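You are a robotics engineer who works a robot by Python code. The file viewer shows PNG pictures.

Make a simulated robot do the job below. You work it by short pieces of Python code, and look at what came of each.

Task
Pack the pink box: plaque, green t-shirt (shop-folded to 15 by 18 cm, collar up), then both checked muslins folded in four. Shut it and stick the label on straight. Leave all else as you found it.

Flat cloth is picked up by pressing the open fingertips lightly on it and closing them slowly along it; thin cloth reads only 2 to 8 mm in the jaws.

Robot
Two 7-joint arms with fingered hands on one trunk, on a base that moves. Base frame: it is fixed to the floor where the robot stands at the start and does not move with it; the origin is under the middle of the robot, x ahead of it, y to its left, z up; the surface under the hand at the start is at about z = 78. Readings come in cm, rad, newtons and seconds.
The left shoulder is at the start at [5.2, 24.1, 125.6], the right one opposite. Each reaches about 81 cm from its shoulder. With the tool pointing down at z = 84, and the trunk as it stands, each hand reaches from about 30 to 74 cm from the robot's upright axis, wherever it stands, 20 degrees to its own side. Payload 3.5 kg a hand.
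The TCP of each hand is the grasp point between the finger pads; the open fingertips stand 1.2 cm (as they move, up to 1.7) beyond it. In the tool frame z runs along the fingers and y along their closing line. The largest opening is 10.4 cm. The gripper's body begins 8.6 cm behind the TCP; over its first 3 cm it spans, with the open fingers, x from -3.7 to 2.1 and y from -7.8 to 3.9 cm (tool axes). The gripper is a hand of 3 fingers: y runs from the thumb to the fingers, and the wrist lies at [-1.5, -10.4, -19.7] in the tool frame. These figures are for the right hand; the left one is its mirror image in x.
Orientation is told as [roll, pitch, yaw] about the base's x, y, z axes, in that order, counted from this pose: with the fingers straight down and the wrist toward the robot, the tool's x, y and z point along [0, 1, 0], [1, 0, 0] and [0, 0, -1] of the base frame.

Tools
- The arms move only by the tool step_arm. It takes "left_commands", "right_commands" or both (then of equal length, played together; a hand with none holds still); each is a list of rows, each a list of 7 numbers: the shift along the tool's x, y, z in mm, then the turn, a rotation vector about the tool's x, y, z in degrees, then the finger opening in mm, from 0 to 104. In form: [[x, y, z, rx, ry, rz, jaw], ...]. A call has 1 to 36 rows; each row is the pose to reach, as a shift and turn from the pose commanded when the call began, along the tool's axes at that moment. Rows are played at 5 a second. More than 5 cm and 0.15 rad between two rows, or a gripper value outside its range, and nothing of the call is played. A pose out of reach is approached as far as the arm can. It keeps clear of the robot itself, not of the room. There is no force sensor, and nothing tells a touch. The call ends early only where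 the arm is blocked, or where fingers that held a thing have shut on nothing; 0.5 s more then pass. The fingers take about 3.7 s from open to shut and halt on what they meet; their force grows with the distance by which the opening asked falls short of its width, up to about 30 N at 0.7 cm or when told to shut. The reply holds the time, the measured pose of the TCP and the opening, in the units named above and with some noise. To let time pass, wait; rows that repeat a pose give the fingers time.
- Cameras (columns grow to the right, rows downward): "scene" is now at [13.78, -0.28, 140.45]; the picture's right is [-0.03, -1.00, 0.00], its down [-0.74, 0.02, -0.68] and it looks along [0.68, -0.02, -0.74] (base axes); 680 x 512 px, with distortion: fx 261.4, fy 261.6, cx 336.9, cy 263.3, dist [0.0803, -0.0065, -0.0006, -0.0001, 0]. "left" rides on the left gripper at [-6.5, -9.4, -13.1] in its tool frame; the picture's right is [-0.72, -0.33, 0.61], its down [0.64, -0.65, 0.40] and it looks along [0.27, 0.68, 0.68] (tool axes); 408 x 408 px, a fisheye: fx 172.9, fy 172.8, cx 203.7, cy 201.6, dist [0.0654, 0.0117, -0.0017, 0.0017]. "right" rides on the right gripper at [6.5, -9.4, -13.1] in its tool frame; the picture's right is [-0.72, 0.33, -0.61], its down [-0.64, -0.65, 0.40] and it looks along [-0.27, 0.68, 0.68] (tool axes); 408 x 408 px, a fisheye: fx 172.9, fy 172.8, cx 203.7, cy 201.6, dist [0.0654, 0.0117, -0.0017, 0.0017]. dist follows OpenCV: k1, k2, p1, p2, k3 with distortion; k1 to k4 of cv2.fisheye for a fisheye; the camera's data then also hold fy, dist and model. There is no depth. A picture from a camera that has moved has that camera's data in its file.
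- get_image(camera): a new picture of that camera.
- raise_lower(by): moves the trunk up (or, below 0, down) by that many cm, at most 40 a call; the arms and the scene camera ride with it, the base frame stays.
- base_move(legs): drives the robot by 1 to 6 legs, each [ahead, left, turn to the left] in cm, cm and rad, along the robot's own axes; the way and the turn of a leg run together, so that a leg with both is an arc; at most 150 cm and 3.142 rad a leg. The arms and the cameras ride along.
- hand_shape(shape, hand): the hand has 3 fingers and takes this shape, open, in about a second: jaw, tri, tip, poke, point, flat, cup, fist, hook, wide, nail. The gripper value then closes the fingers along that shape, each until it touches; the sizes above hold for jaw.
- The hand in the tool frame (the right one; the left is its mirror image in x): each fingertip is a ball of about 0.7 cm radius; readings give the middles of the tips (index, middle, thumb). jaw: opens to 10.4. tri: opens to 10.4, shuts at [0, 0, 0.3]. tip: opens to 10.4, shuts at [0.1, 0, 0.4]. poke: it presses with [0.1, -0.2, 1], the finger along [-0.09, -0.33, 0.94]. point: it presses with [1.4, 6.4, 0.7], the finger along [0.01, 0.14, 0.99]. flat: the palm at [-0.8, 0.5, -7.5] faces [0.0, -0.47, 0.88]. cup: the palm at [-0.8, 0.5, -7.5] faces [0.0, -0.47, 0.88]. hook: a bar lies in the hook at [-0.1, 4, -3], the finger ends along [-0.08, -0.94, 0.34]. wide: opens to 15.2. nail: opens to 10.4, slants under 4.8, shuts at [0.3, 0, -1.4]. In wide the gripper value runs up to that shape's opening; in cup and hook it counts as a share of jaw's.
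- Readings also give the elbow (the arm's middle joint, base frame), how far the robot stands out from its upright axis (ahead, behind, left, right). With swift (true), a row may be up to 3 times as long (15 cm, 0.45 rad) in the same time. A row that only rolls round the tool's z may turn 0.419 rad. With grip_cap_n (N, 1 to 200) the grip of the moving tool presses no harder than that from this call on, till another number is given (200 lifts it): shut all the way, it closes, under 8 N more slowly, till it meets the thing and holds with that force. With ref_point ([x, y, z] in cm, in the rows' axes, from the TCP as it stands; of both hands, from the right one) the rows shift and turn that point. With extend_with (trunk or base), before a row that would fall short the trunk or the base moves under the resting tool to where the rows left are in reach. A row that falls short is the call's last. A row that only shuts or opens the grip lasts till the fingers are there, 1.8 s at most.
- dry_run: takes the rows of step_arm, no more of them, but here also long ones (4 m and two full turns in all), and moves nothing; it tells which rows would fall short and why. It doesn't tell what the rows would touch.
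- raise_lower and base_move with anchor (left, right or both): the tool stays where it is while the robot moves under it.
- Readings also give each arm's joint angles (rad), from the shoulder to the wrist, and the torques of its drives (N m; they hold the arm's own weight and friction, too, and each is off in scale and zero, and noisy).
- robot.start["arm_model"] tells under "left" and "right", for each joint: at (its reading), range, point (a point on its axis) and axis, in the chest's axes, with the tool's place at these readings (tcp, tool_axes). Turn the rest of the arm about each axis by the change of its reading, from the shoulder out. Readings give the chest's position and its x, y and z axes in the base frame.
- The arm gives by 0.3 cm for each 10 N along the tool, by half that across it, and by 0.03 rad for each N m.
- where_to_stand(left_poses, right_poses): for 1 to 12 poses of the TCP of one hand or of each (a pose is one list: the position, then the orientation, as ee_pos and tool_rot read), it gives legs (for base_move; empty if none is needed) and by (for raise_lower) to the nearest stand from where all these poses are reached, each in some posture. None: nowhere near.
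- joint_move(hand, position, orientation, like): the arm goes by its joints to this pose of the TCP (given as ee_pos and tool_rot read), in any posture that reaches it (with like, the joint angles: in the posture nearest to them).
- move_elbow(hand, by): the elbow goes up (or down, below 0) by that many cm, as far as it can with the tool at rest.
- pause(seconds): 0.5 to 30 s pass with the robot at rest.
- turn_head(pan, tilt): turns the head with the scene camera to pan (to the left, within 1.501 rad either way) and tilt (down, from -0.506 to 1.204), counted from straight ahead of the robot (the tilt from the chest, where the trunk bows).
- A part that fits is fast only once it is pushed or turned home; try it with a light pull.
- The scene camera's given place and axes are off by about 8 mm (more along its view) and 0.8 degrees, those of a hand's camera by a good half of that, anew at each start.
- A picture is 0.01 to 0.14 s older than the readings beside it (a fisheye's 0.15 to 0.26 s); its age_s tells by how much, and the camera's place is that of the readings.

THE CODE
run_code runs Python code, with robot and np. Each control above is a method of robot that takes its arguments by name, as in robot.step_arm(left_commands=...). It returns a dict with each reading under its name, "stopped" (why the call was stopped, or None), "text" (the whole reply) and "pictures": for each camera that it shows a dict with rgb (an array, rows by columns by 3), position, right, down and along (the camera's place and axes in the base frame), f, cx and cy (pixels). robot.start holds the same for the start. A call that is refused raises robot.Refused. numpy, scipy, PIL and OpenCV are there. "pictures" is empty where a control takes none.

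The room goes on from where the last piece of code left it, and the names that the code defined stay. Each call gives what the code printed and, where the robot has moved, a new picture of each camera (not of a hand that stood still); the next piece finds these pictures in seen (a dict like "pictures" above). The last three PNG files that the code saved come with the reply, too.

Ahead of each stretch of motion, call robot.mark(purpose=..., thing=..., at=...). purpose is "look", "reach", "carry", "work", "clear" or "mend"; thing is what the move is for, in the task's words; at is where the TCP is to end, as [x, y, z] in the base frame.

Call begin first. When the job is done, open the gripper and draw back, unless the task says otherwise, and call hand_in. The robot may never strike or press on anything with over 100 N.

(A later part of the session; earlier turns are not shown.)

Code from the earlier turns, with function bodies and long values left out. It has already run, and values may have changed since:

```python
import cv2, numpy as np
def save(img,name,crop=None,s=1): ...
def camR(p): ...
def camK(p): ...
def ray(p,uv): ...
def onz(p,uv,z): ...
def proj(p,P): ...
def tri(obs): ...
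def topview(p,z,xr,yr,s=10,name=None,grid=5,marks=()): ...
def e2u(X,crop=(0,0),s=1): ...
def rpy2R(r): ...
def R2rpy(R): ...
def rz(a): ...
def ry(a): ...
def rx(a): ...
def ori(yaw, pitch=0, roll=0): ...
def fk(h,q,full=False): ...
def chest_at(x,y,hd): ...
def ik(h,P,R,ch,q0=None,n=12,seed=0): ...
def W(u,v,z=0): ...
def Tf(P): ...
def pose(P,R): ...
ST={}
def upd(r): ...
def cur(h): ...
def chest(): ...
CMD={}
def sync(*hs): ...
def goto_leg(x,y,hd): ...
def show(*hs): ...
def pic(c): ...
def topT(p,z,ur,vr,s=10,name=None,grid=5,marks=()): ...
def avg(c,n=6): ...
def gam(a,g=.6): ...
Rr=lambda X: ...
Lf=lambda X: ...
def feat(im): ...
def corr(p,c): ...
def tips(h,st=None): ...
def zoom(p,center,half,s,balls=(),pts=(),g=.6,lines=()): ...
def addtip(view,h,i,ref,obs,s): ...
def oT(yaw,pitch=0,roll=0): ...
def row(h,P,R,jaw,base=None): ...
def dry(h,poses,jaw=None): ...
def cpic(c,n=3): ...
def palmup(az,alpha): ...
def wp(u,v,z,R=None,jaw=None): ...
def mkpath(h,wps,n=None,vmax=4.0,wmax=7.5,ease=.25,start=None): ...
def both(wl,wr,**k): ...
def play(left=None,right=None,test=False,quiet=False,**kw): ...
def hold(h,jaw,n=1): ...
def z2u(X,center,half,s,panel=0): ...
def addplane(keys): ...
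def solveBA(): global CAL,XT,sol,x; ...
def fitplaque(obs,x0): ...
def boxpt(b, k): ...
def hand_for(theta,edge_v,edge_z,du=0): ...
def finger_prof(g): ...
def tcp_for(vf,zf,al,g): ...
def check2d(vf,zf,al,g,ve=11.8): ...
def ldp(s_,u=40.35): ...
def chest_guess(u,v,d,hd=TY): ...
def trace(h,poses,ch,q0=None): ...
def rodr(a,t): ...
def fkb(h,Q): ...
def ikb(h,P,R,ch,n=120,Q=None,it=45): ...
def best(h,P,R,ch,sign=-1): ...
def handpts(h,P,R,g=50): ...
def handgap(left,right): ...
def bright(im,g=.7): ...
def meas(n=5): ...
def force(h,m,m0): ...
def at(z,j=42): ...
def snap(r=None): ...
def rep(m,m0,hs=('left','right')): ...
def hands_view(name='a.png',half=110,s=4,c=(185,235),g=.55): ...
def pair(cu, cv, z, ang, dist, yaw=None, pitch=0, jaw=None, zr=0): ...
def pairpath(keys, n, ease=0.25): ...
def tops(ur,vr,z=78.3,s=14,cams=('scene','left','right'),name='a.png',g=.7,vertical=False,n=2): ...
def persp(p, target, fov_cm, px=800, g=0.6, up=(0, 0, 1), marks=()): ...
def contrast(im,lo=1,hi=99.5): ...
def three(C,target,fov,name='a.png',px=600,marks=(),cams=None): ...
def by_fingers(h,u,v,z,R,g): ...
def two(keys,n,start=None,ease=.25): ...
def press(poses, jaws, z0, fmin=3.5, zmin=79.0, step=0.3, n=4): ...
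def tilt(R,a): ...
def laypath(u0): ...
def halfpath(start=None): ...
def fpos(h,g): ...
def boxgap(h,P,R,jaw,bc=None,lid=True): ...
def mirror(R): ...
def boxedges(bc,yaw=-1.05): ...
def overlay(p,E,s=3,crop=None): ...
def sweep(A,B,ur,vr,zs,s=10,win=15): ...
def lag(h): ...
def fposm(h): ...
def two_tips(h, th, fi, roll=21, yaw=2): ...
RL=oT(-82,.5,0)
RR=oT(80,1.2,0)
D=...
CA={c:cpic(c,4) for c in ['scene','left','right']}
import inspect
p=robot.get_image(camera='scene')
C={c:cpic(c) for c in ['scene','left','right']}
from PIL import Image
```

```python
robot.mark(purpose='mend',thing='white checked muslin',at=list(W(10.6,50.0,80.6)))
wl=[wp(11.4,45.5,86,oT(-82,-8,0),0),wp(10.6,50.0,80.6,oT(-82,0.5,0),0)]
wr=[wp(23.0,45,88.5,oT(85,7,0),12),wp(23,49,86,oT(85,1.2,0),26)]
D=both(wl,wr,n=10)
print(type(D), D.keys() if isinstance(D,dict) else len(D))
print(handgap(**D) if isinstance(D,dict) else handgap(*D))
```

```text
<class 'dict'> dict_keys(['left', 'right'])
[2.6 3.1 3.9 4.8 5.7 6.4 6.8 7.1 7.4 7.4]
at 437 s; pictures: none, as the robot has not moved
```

```python
play(**D); show()
C={c:cpic(c) for c in ['scene','left','right']}
fs=three(C,(15,47,79),50,'a.png',px=620)
topT(C['scene'],78.2,(0,36),(15,65),s=22,name='t.png')
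```

```text
t 439.5 stopped None base [18.41, 17.0, -0.086] chest [23.36, 16.51, 119.22]
left T [10.57 49.89 80.59] err [-0.03 -0.11 -0.01] rpyT [ -0.1  -0.4 -82.1] gap 0.0 q [1.524, 1.136, -2.101, 2.196, 1.358, -0.452, -0.454] elb [  0.  82. 115.]
right T [22.99 48.98 86.01] err [-0.01 -0.02  0.01] rpyT [-0.  -1.3 85. ] gap 2.53 q [1.36, -0.047, -1.557, 1.251, 1.372, -0.834, -0.232] elb [ 14.  12. 109.]
t 439.5 stopped None base [18.41, 17.0, -0.086] chest [23.36, 16.51, 119.22]
left T [10.57 49.89 80.59] err [-0.03 -0.11 -0.01] rpyT [ -0.1  -0.4 -82.1] gap 0.0 q [1.524, 1.136, -2.101, 2.196, 1.358, -0.452, -0.454] elb [  0.  82. 115.]
right T [22.99 48.98 86.01] err [-0.01 -0.02  0.01] rpyT [-0.  -1.3 85. ] gap 2.53 q [1.36, -0.047, -1.557, 1.251, 1.372, -0.834, -0.232] elb [ 14.  12. 109.]
at 440 s; pictures: scene, right, left, a.png, t.png
```

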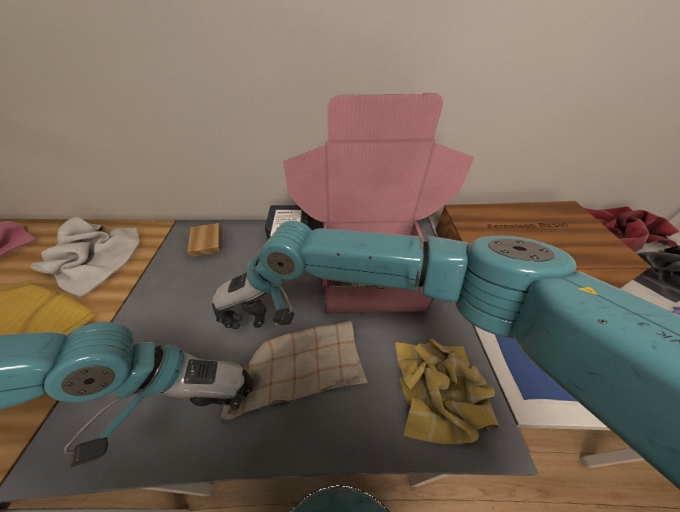

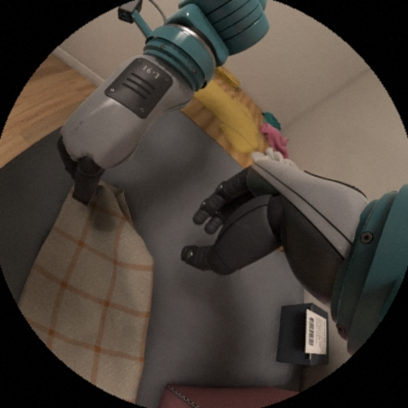

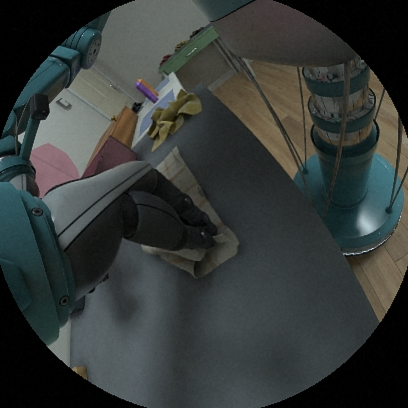

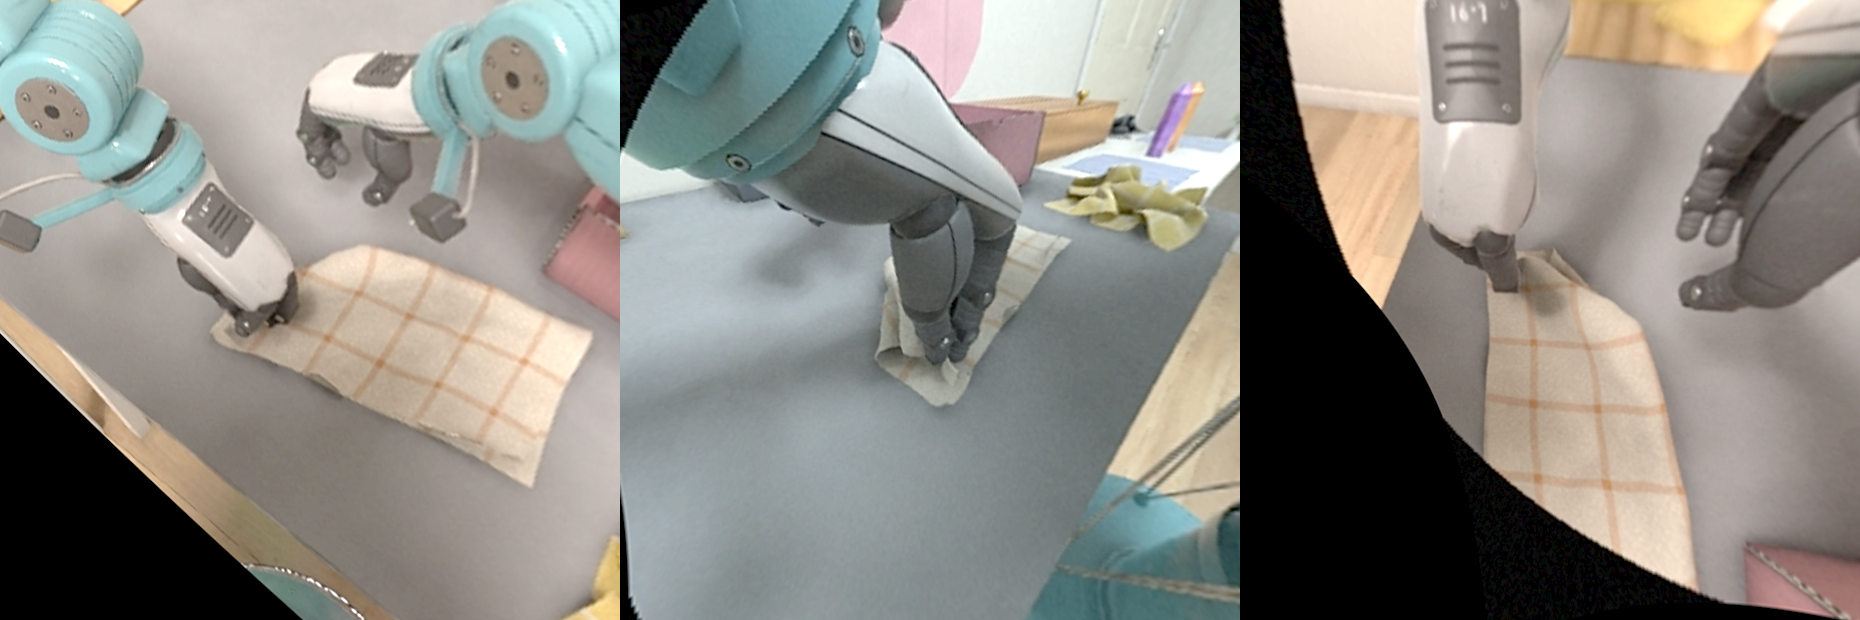

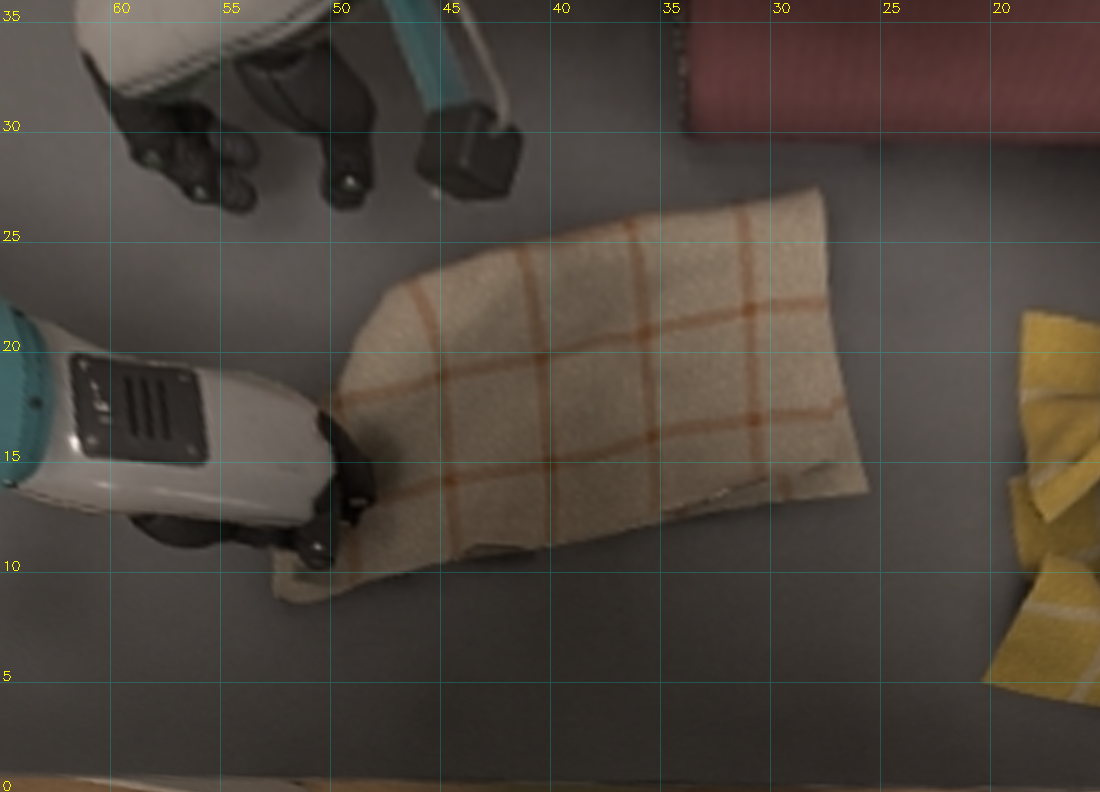

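```python
C={c:cpic(c,5) for c in ['scene','left','right']}
fs=three(C,(15,50,79),26,'a.png',px=620)
```

```text
at 440 s; pictures: a.png
```

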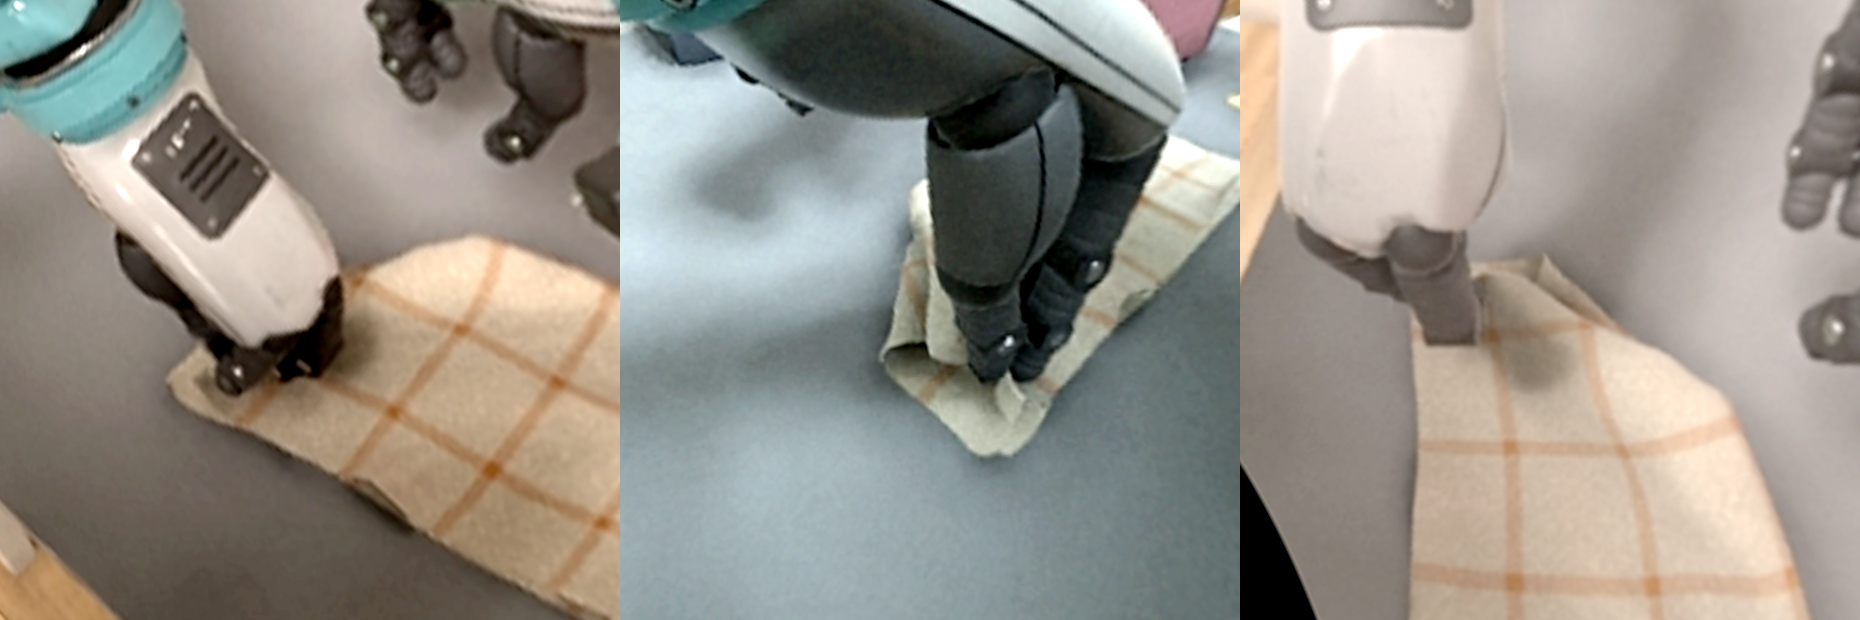

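```python
a=topT(C['scene'],78.5,(10,30),(22,42),s=45,name='t.png',grid=2)
b=topT(C['right'],78.5,(10,30),(22,42),s=45,name='t2.png',grid=2)
Image.fromarray(np.hstack([contrast(np.array(Image.open('t.png').convert('RGB'))),contrast(np.array(Image.open('t2.png').convert('RGB')))])).save('t.png')
import os; os.remove('t2.png')
```

```text
at 440 s; pictures: t.png
```

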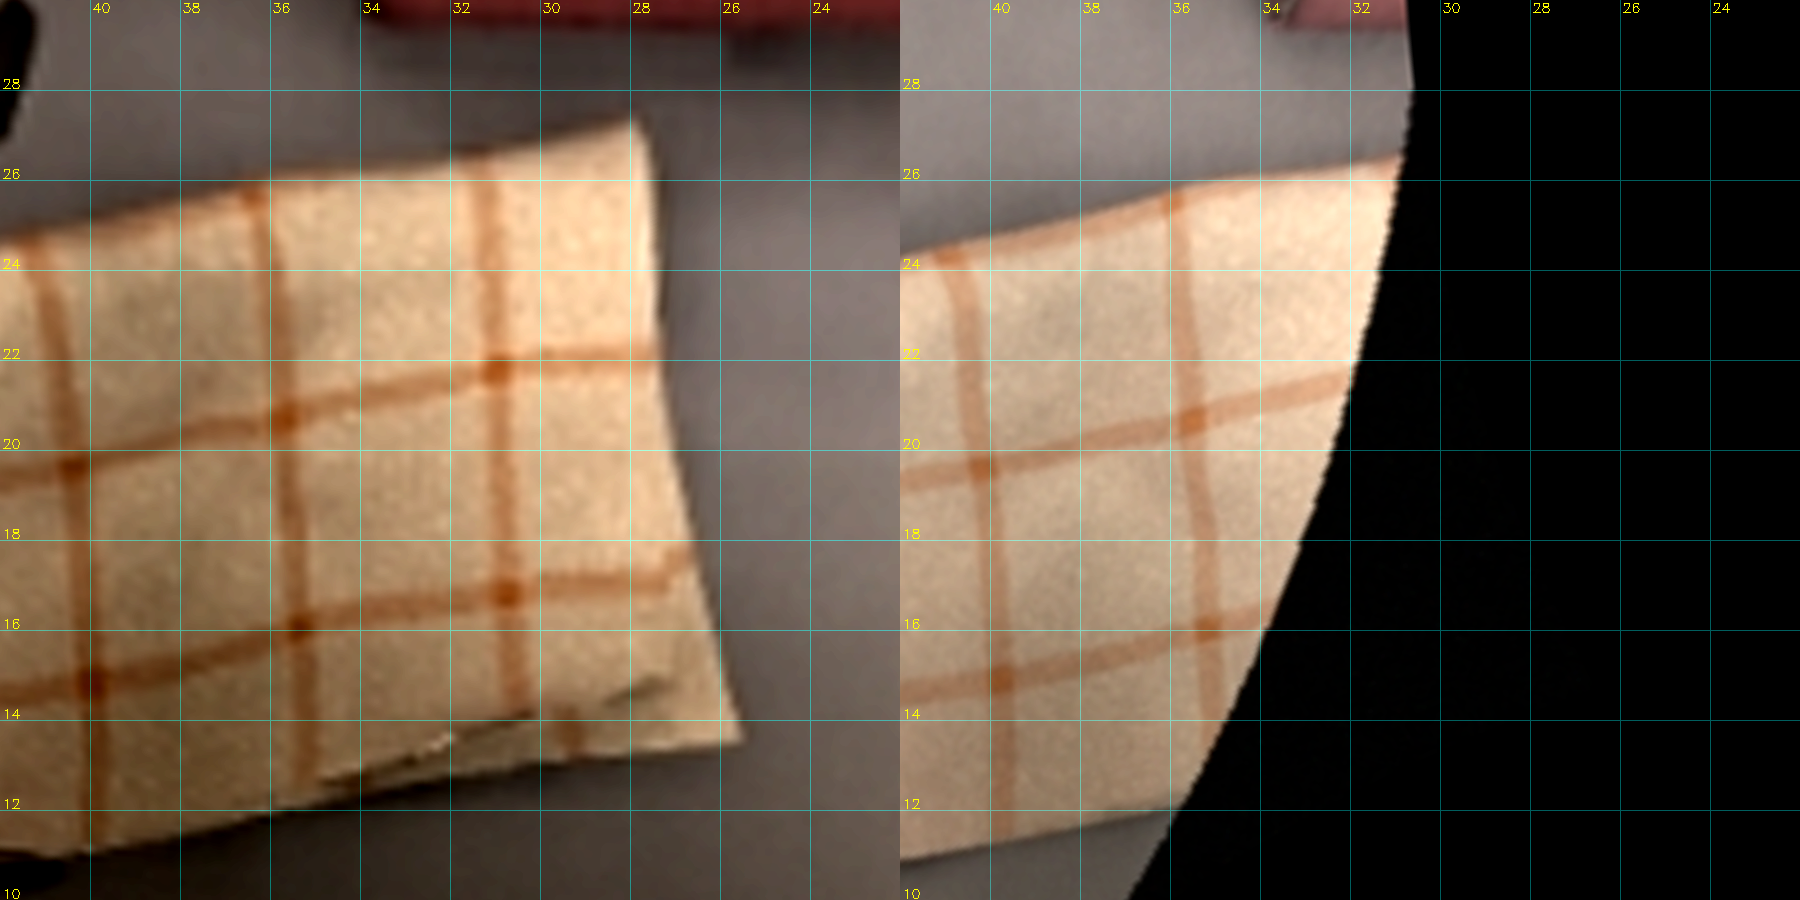

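```python
robot.mark(purpose='mend',thing='white checked muslin',at=list(W(16.3,29.9,79.1)))
Rr=oT(88,1.2,0)
pr=mkpath('right',[wp(21.5,38,85.5,oT(86,1.2,0),24),wp(16.5,30.3,82.5,Rr,23),wp(16.3,29.9,80.2,Rr,23),wp(16.3,29.9,79.15,Rr,23)],vmax=3.2)
print(len(pr), handgap(left=[(CMD['left'][0],CMD['left'][1],0)]*len(pr),right=pr))
play(right=pr,test=True)
```

```text
11 [7.6 7.5 7.  7.  7.6 8.3 8.8 9.4 9.8 9.9 9.9]
11 rows: every row is in reach
at 440 s; pictures: scene
```

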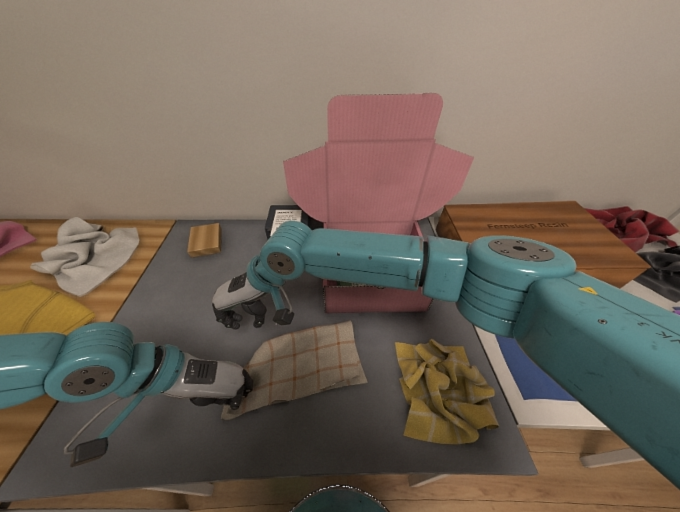

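```python
play(right=pr); print(lag('right'))
C={c:cpic(c,3) for c in ['scene','left','right']}
fs=three(C,(16,30,79),24,'a.png',px=620)
```

```text
t 442.1 stopped None base [18.41, 17.0, -0.086] chest [23.34, 16.5, 119.13]
right T [16.28 29.91 79.34] err [-0.02  0.01  0.19] rpyT [ 0.1 -1.4 88.2] gap 2.42 q [1.225, 0.588, -1.665, 1.862, 1.253, -0.7, -0.29] elb [  9.  -7. 106.]
0.19000000000004036
at 442 s; pictures: scene, right, a.png
```

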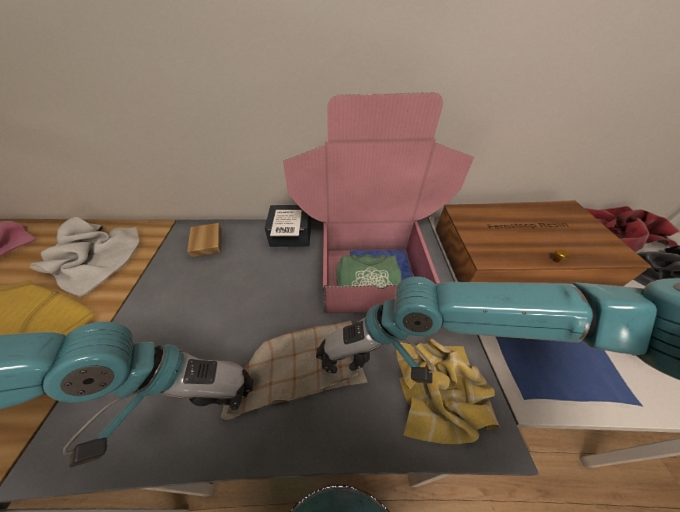

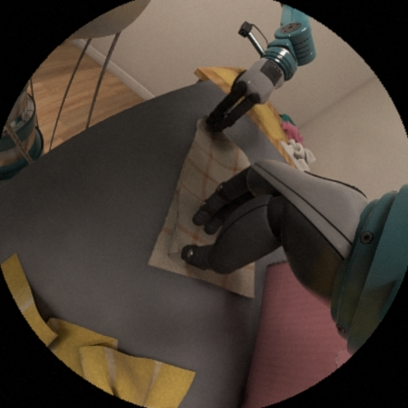

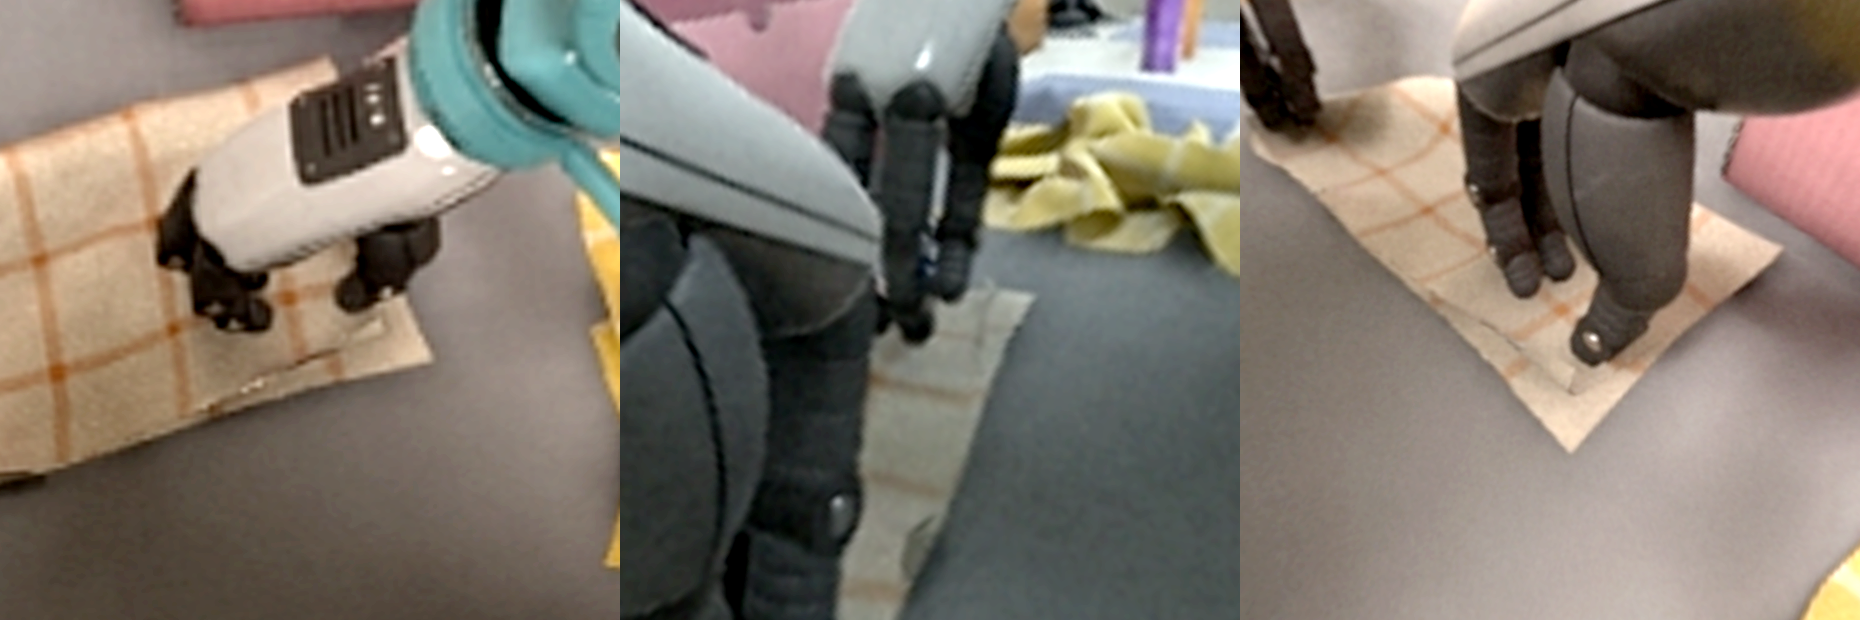

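```python
play(right=hold('right',0),quiet=True)
D=both([wp(11.6,50.6,84,oT(-82,0.5,0),0)],[wp(17,30.2,84,oT(88,1.2,0),0)],n=4)
play(**D)
C={c:cpic(c,3) for c in ['scene','left','right']}
fs=three(C,(15,38,80),50,'a.png',px=620)
```

```text
t 445.3 stopped None base [18.41, 17.0, -0.086] chest [23.35, 16.51, 119.23]
left T [11.62 50.44 84.04] err [ 0.02 -0.16  0.04] rpyT [ -0.1  -0.4 -82.1] gap 0.0 q [1.63, 1.182, -2.087, 2.232, 1.503, -0.531, -0.529] elb [ -1.  83. 116.]
right T [16.99 30.18 84.02] err [-0.01 -0.02  0.02] rpyT [ 0.2 -1.4 88.1] gap 0.0 q [1.304, 0.602, -1.614, 1.927, 1.316, -0.78, -0.25] elb [ 10.  -7. 108.]
at 445 s; pictures: scene, right, left, a.png
```

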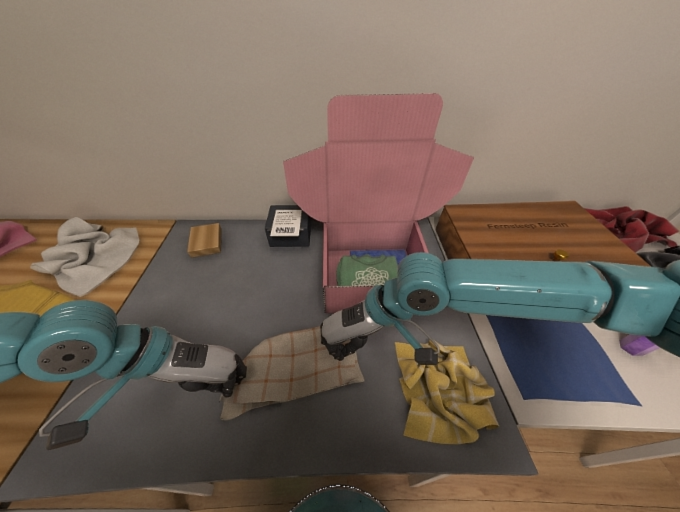

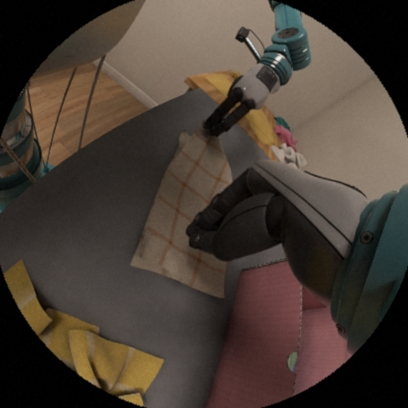

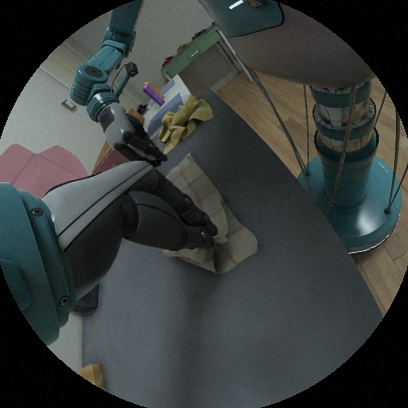

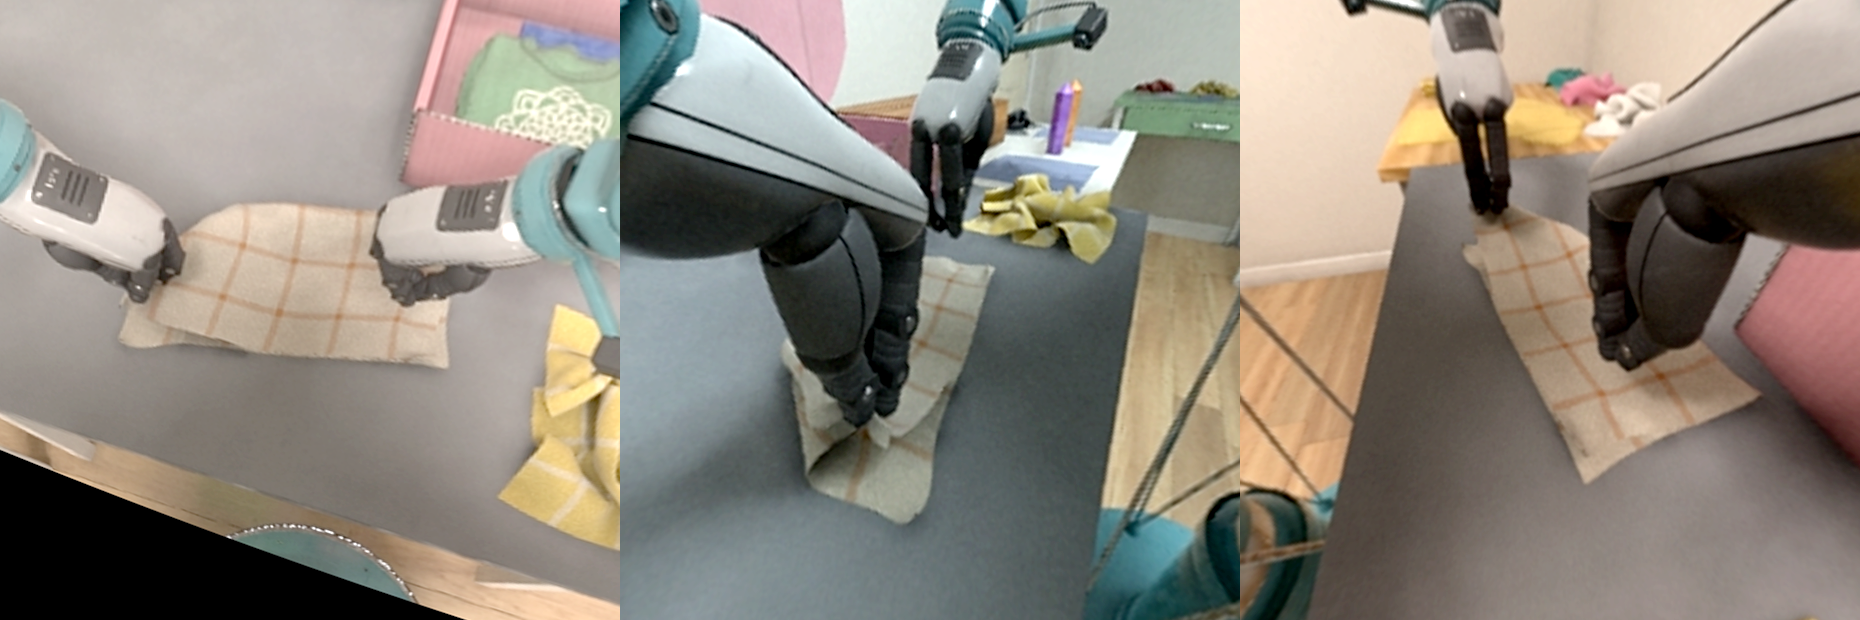

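```python
C={c:cpic(c,6) for c in ['scene','left','right']}
fs=three(C,(14,31,78.5),20,'a.png',px=900,cams=['scene','right'])
for h in ['left','right']:
    P,R=cur(h); print(h,[(R.T@(np.array(t)-P)).round(2) for t in tips(h)])
print(ST.keys() if isinstance(ST,dict) else ST)
```

```text
left [array([-0.71,  0.19,  0.43]), array([1.03, 0.27, 0.58]), array([ 0.24, -0.5 ,  0.38])]
right [array([0.64, 0.24, 0.37]), array([-1.09,  0.07,  0.31]), array([-0.16, -0.37,  0.2 ])]
dict_keys(['stopped', 'clock', 'left_ee_pos', 'left_tool_rot', 'left_finger_gap', 'left_shape', 'left_fingertips', 'left_joint angles', 'left_joint torques', 'left_elbow', 'right_ee_pos', 'right_tool_rot', 'right_finger_gap', 'right_shape', 'right_fingertips', 'right_joint angles', 'right_joint torques', 'right_elbow', 'trunk travel left (down, up)', 'robot x, y, heading', 'stands out', 'chest position', 'chest axes', 'head pan, tilt', 'arm_model', "left joints allow a turn about the tool's z of", "right joints allow a turn about the tool's z of", 'the left hand was carried 1.2 cm aside', 'right hand out of reach, approached as far as the arm can'])
at 445 s; pictures: a.png
```

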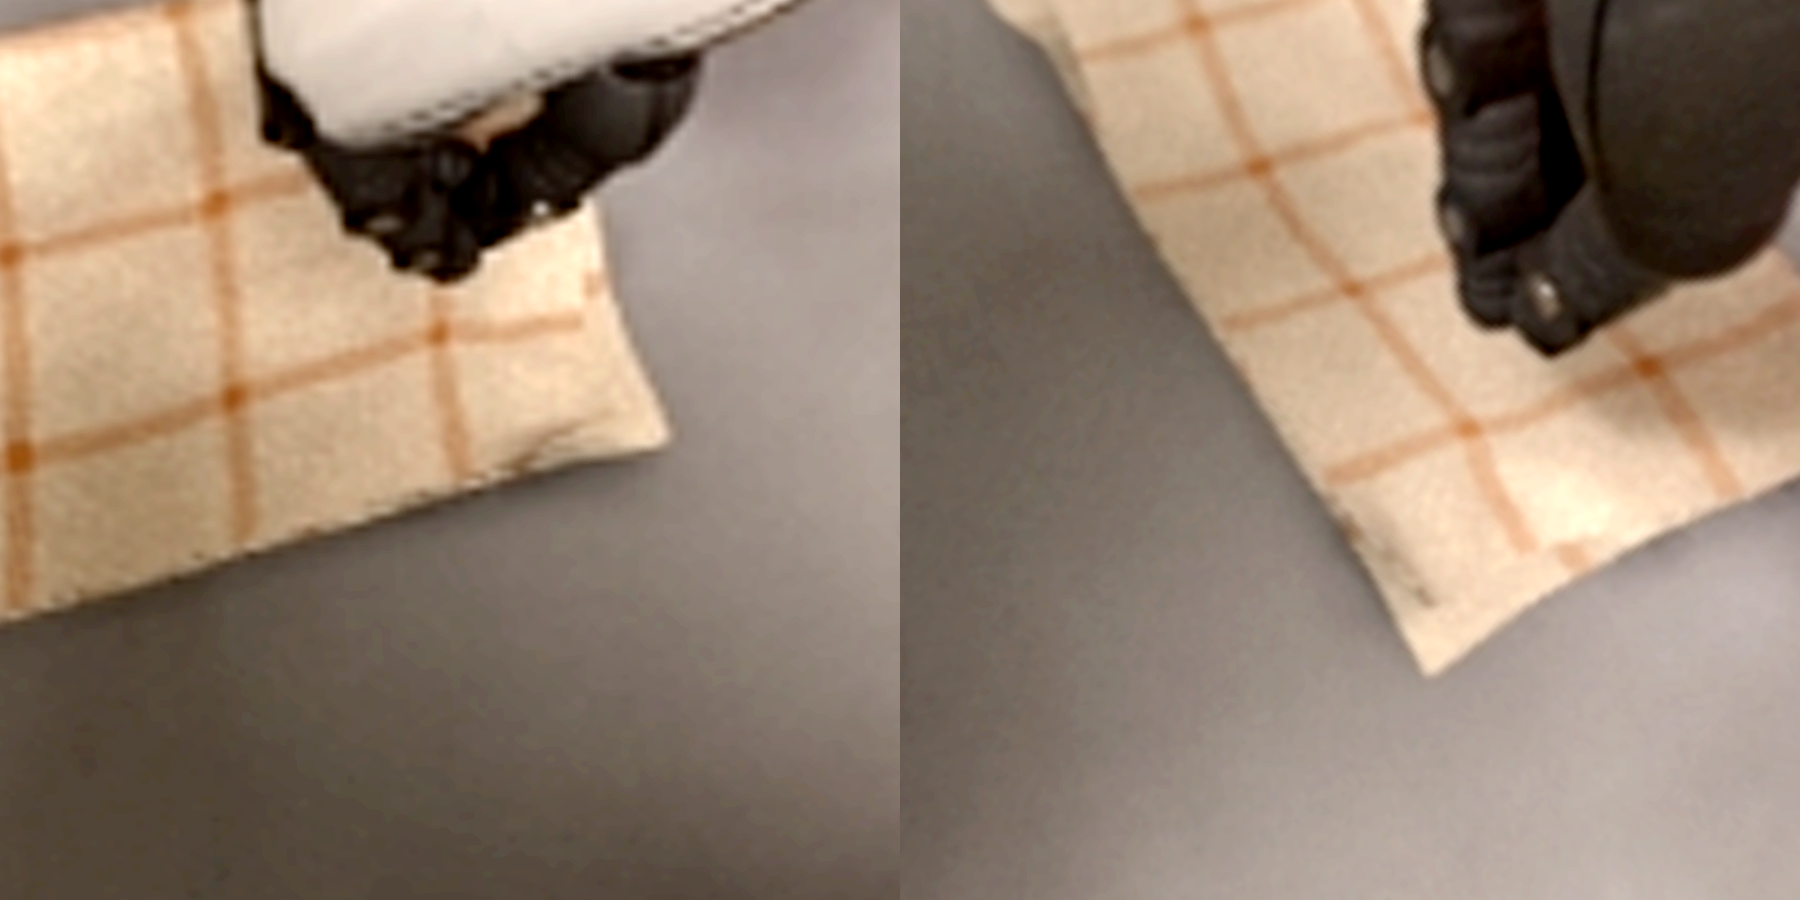

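```python
a=topT(C['scene'],78.4,(8,28),(22,42),s=45,name='t.png',grid=2)
b=topT(C['right'],78.4,(8,28),(22,42),s=45,name='t2.png',grid=2)
Image.fromarray(np.hstack([contrast(np.array(Image.open('t.png').convert('RGB'))),contrast(np.array(Image.open('t2.png').convert('RGB')))])).save('t.png')
os.remove('t2.png')
```

```text
at 445 s; pictures: t.png
```

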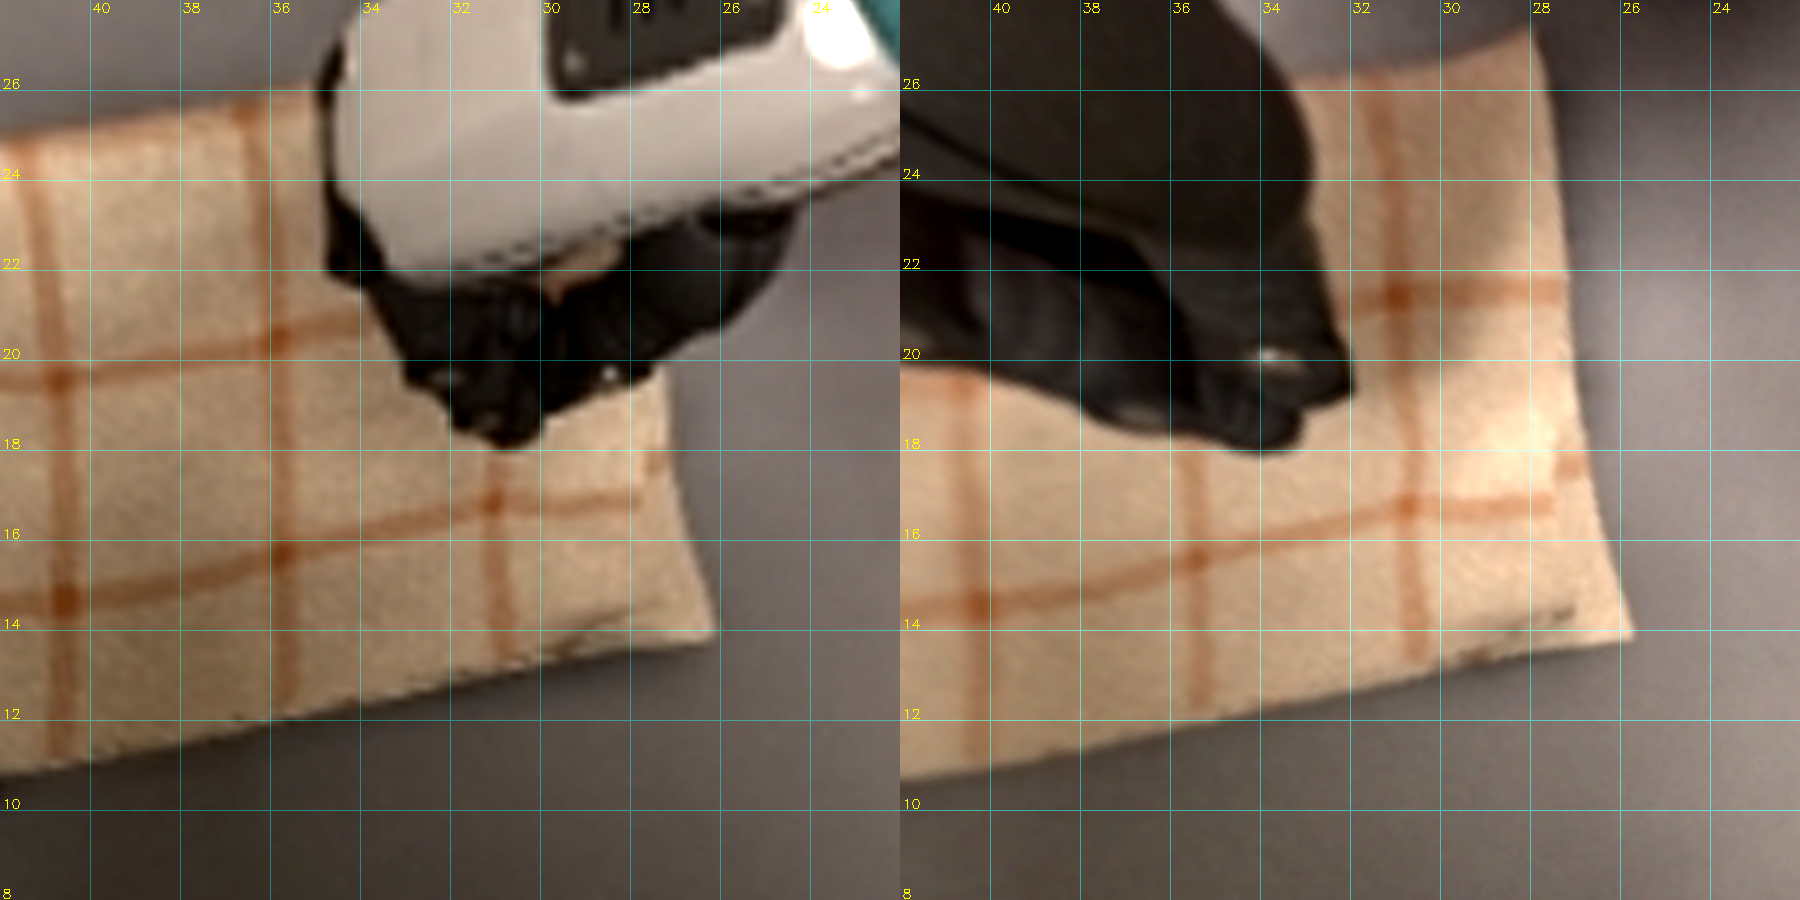

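```python
Rr=oT(90,1.2,0)
pr=mkpath('right',[wp(16,30.8,81.5,Rr,29),wp(15.6,30.9,80.0,Rr,29),wp(15.6,30.9,79.1,Rr,29)],n=6)
play(right=pr); print(lag('right'),[Tf(t).round(2) for t in tips('right')])
play(right=hold('right',0),quiet=True); print(lag('right'))
C={c:cpic(c,3) for c in ['right']}
three(C,(15.6,31,79),20,'b.png',px=620)
play(right=mkpath('right',[wp(16.4,30.9,83,Rr,0)],n=3))
C={c:cpic(c,3) for c in ['scene','left','right']}
fs=three(C,(15,32,80),30,'a.png',px=620)
```

```text
t 447.1 stopped None base [18.41, 17.0, -0.086] chest [23.37, 16.51, 119.08]
right T [15.62 30.96 79.34] err [0.02 0.06 0.24] rpyT [ 0.2 -1.3 89.9] gap 2.85 q [1.236, 0.557, -1.681, 1.859, 1.253, -0.705, -0.286] elb [ 10.  -6. 106.]
0.24000000000006594 [array([15.06, 33.12, 78.96]), array([16.75, 33.09, 79.01]), array([15.62, 28.74, 79.02])]
0.26000000000006196
t 450.2 stopped None base [18.41, 17.0, -0.086] chest [23.4, 16.51, 119.07]
right T [16.38 30.92 83.05] err [-0.02  0.02  0.05] rpyT [ 0.1 -1.3 90. ] gap 0.0 q [1.3, 0.574, -1.637, 1.913, 1.312, -0.768, -0.267] elb [ 10.  -6. 108.]
at 454 s; pictures: scene, right, b.png, a.png
```

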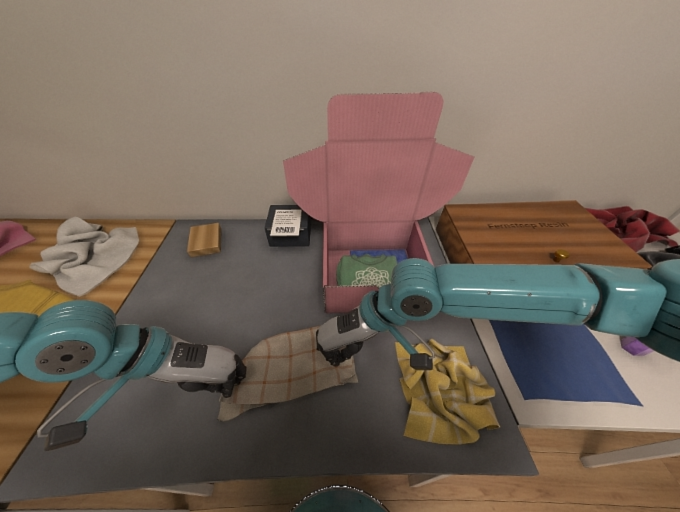

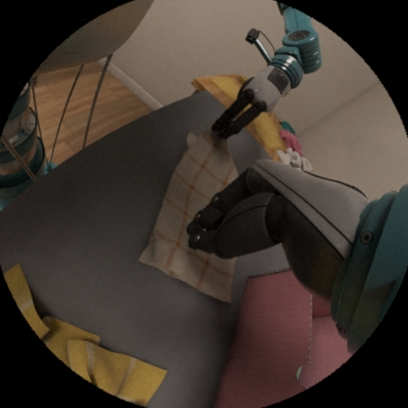

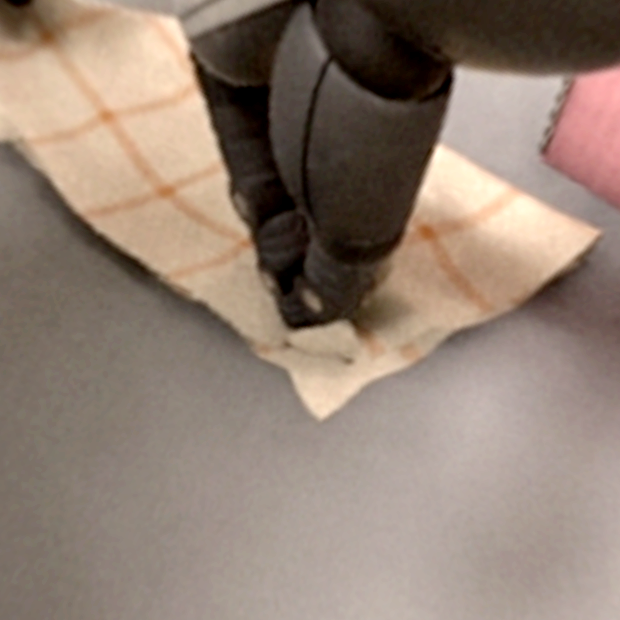

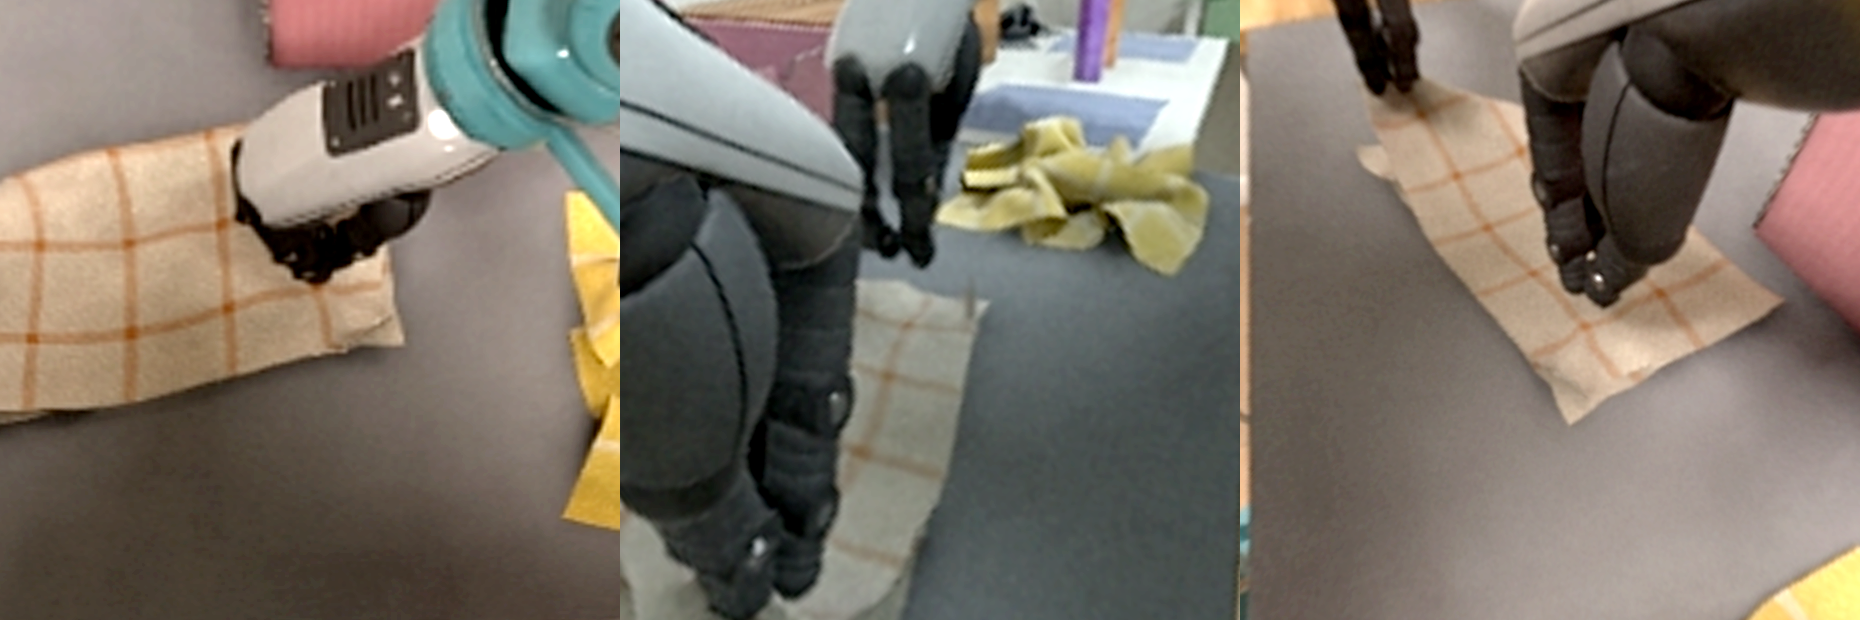

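```python
C={c:cpic(c,8) for c in ['scene','left','right']}
fs=three(C,(14.5,29.5,79.2),11,'a.png',px=620)
```

```text
at 461 s; pictures: a.png
```

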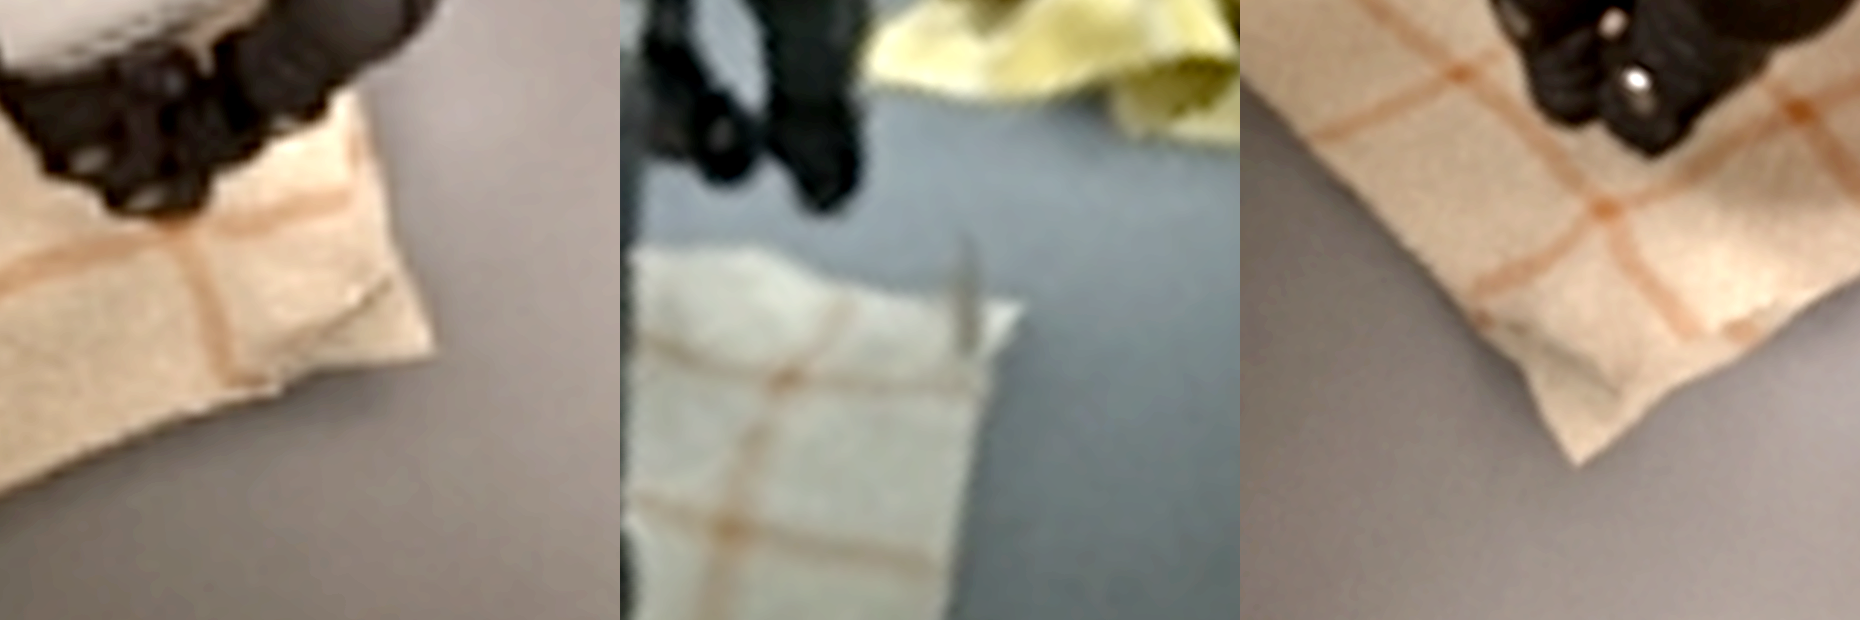

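```python
print(fs[0]((392,275)))
import inspect
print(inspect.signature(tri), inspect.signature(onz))
```

```text
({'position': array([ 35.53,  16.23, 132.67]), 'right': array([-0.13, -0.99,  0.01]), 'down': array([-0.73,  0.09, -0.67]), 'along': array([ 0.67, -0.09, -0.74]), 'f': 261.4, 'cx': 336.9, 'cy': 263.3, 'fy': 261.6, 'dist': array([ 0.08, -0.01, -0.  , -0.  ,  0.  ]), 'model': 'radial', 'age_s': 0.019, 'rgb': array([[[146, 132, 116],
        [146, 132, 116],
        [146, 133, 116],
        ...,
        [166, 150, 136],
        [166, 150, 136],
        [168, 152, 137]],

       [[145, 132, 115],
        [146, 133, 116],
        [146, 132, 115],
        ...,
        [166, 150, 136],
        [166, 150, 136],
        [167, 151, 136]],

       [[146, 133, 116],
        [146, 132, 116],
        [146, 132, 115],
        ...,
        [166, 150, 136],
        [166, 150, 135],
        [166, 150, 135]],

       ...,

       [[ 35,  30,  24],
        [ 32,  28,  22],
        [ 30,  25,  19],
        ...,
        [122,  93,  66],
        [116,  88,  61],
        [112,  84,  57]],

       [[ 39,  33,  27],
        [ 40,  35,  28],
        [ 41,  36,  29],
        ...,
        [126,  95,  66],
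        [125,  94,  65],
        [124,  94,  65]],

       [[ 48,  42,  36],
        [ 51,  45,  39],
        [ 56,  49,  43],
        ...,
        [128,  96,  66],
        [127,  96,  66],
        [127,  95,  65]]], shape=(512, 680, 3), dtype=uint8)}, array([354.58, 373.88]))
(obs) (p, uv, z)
at 461 s; pictures: none, as the robot has not moved
```

```python
def T3(*o):
    r=tri(list(o))
    P=r[0] if isinstance(r,tuple) else r
    return Tf(P).round(2), (np.round(r[1],2) if isinstance(r,tuple) else None)
print('tip',T3(fs[0]((392,275)),fs[1]((968-620,228)),fs[2]((1622-1240,392))))
print('C',T3(fs[0]((437,355)),fs[1]((1024-620,302)),fs[2]((1578-1240,466))))
print('x',T3(fs[0]((180,228)),fs[1]((787-620,380)),fs[2]((1606-1240,210))))
print('foot',T3(fs[0]((262,362)),fs[1]((966-620,360)),fs[2]((1505-1240,322))))
```

```text
tip (array([14.63, 27.61, 79.78]), array([0.39, 0.21, 0.3 ]))
C (array([13.62, 27.13, 78.23]), array([0.19, 0.14, 0.18]))
x (array([16.63, 31.41, 78.4 ]), array([0.14, 0.16, 0.11]))
foot (array([13.76, 30.17, 78.6 ]), array([0.3 , 0.19, 0.22]))
at 461 s; pictures: none, as the robot has not moved
```

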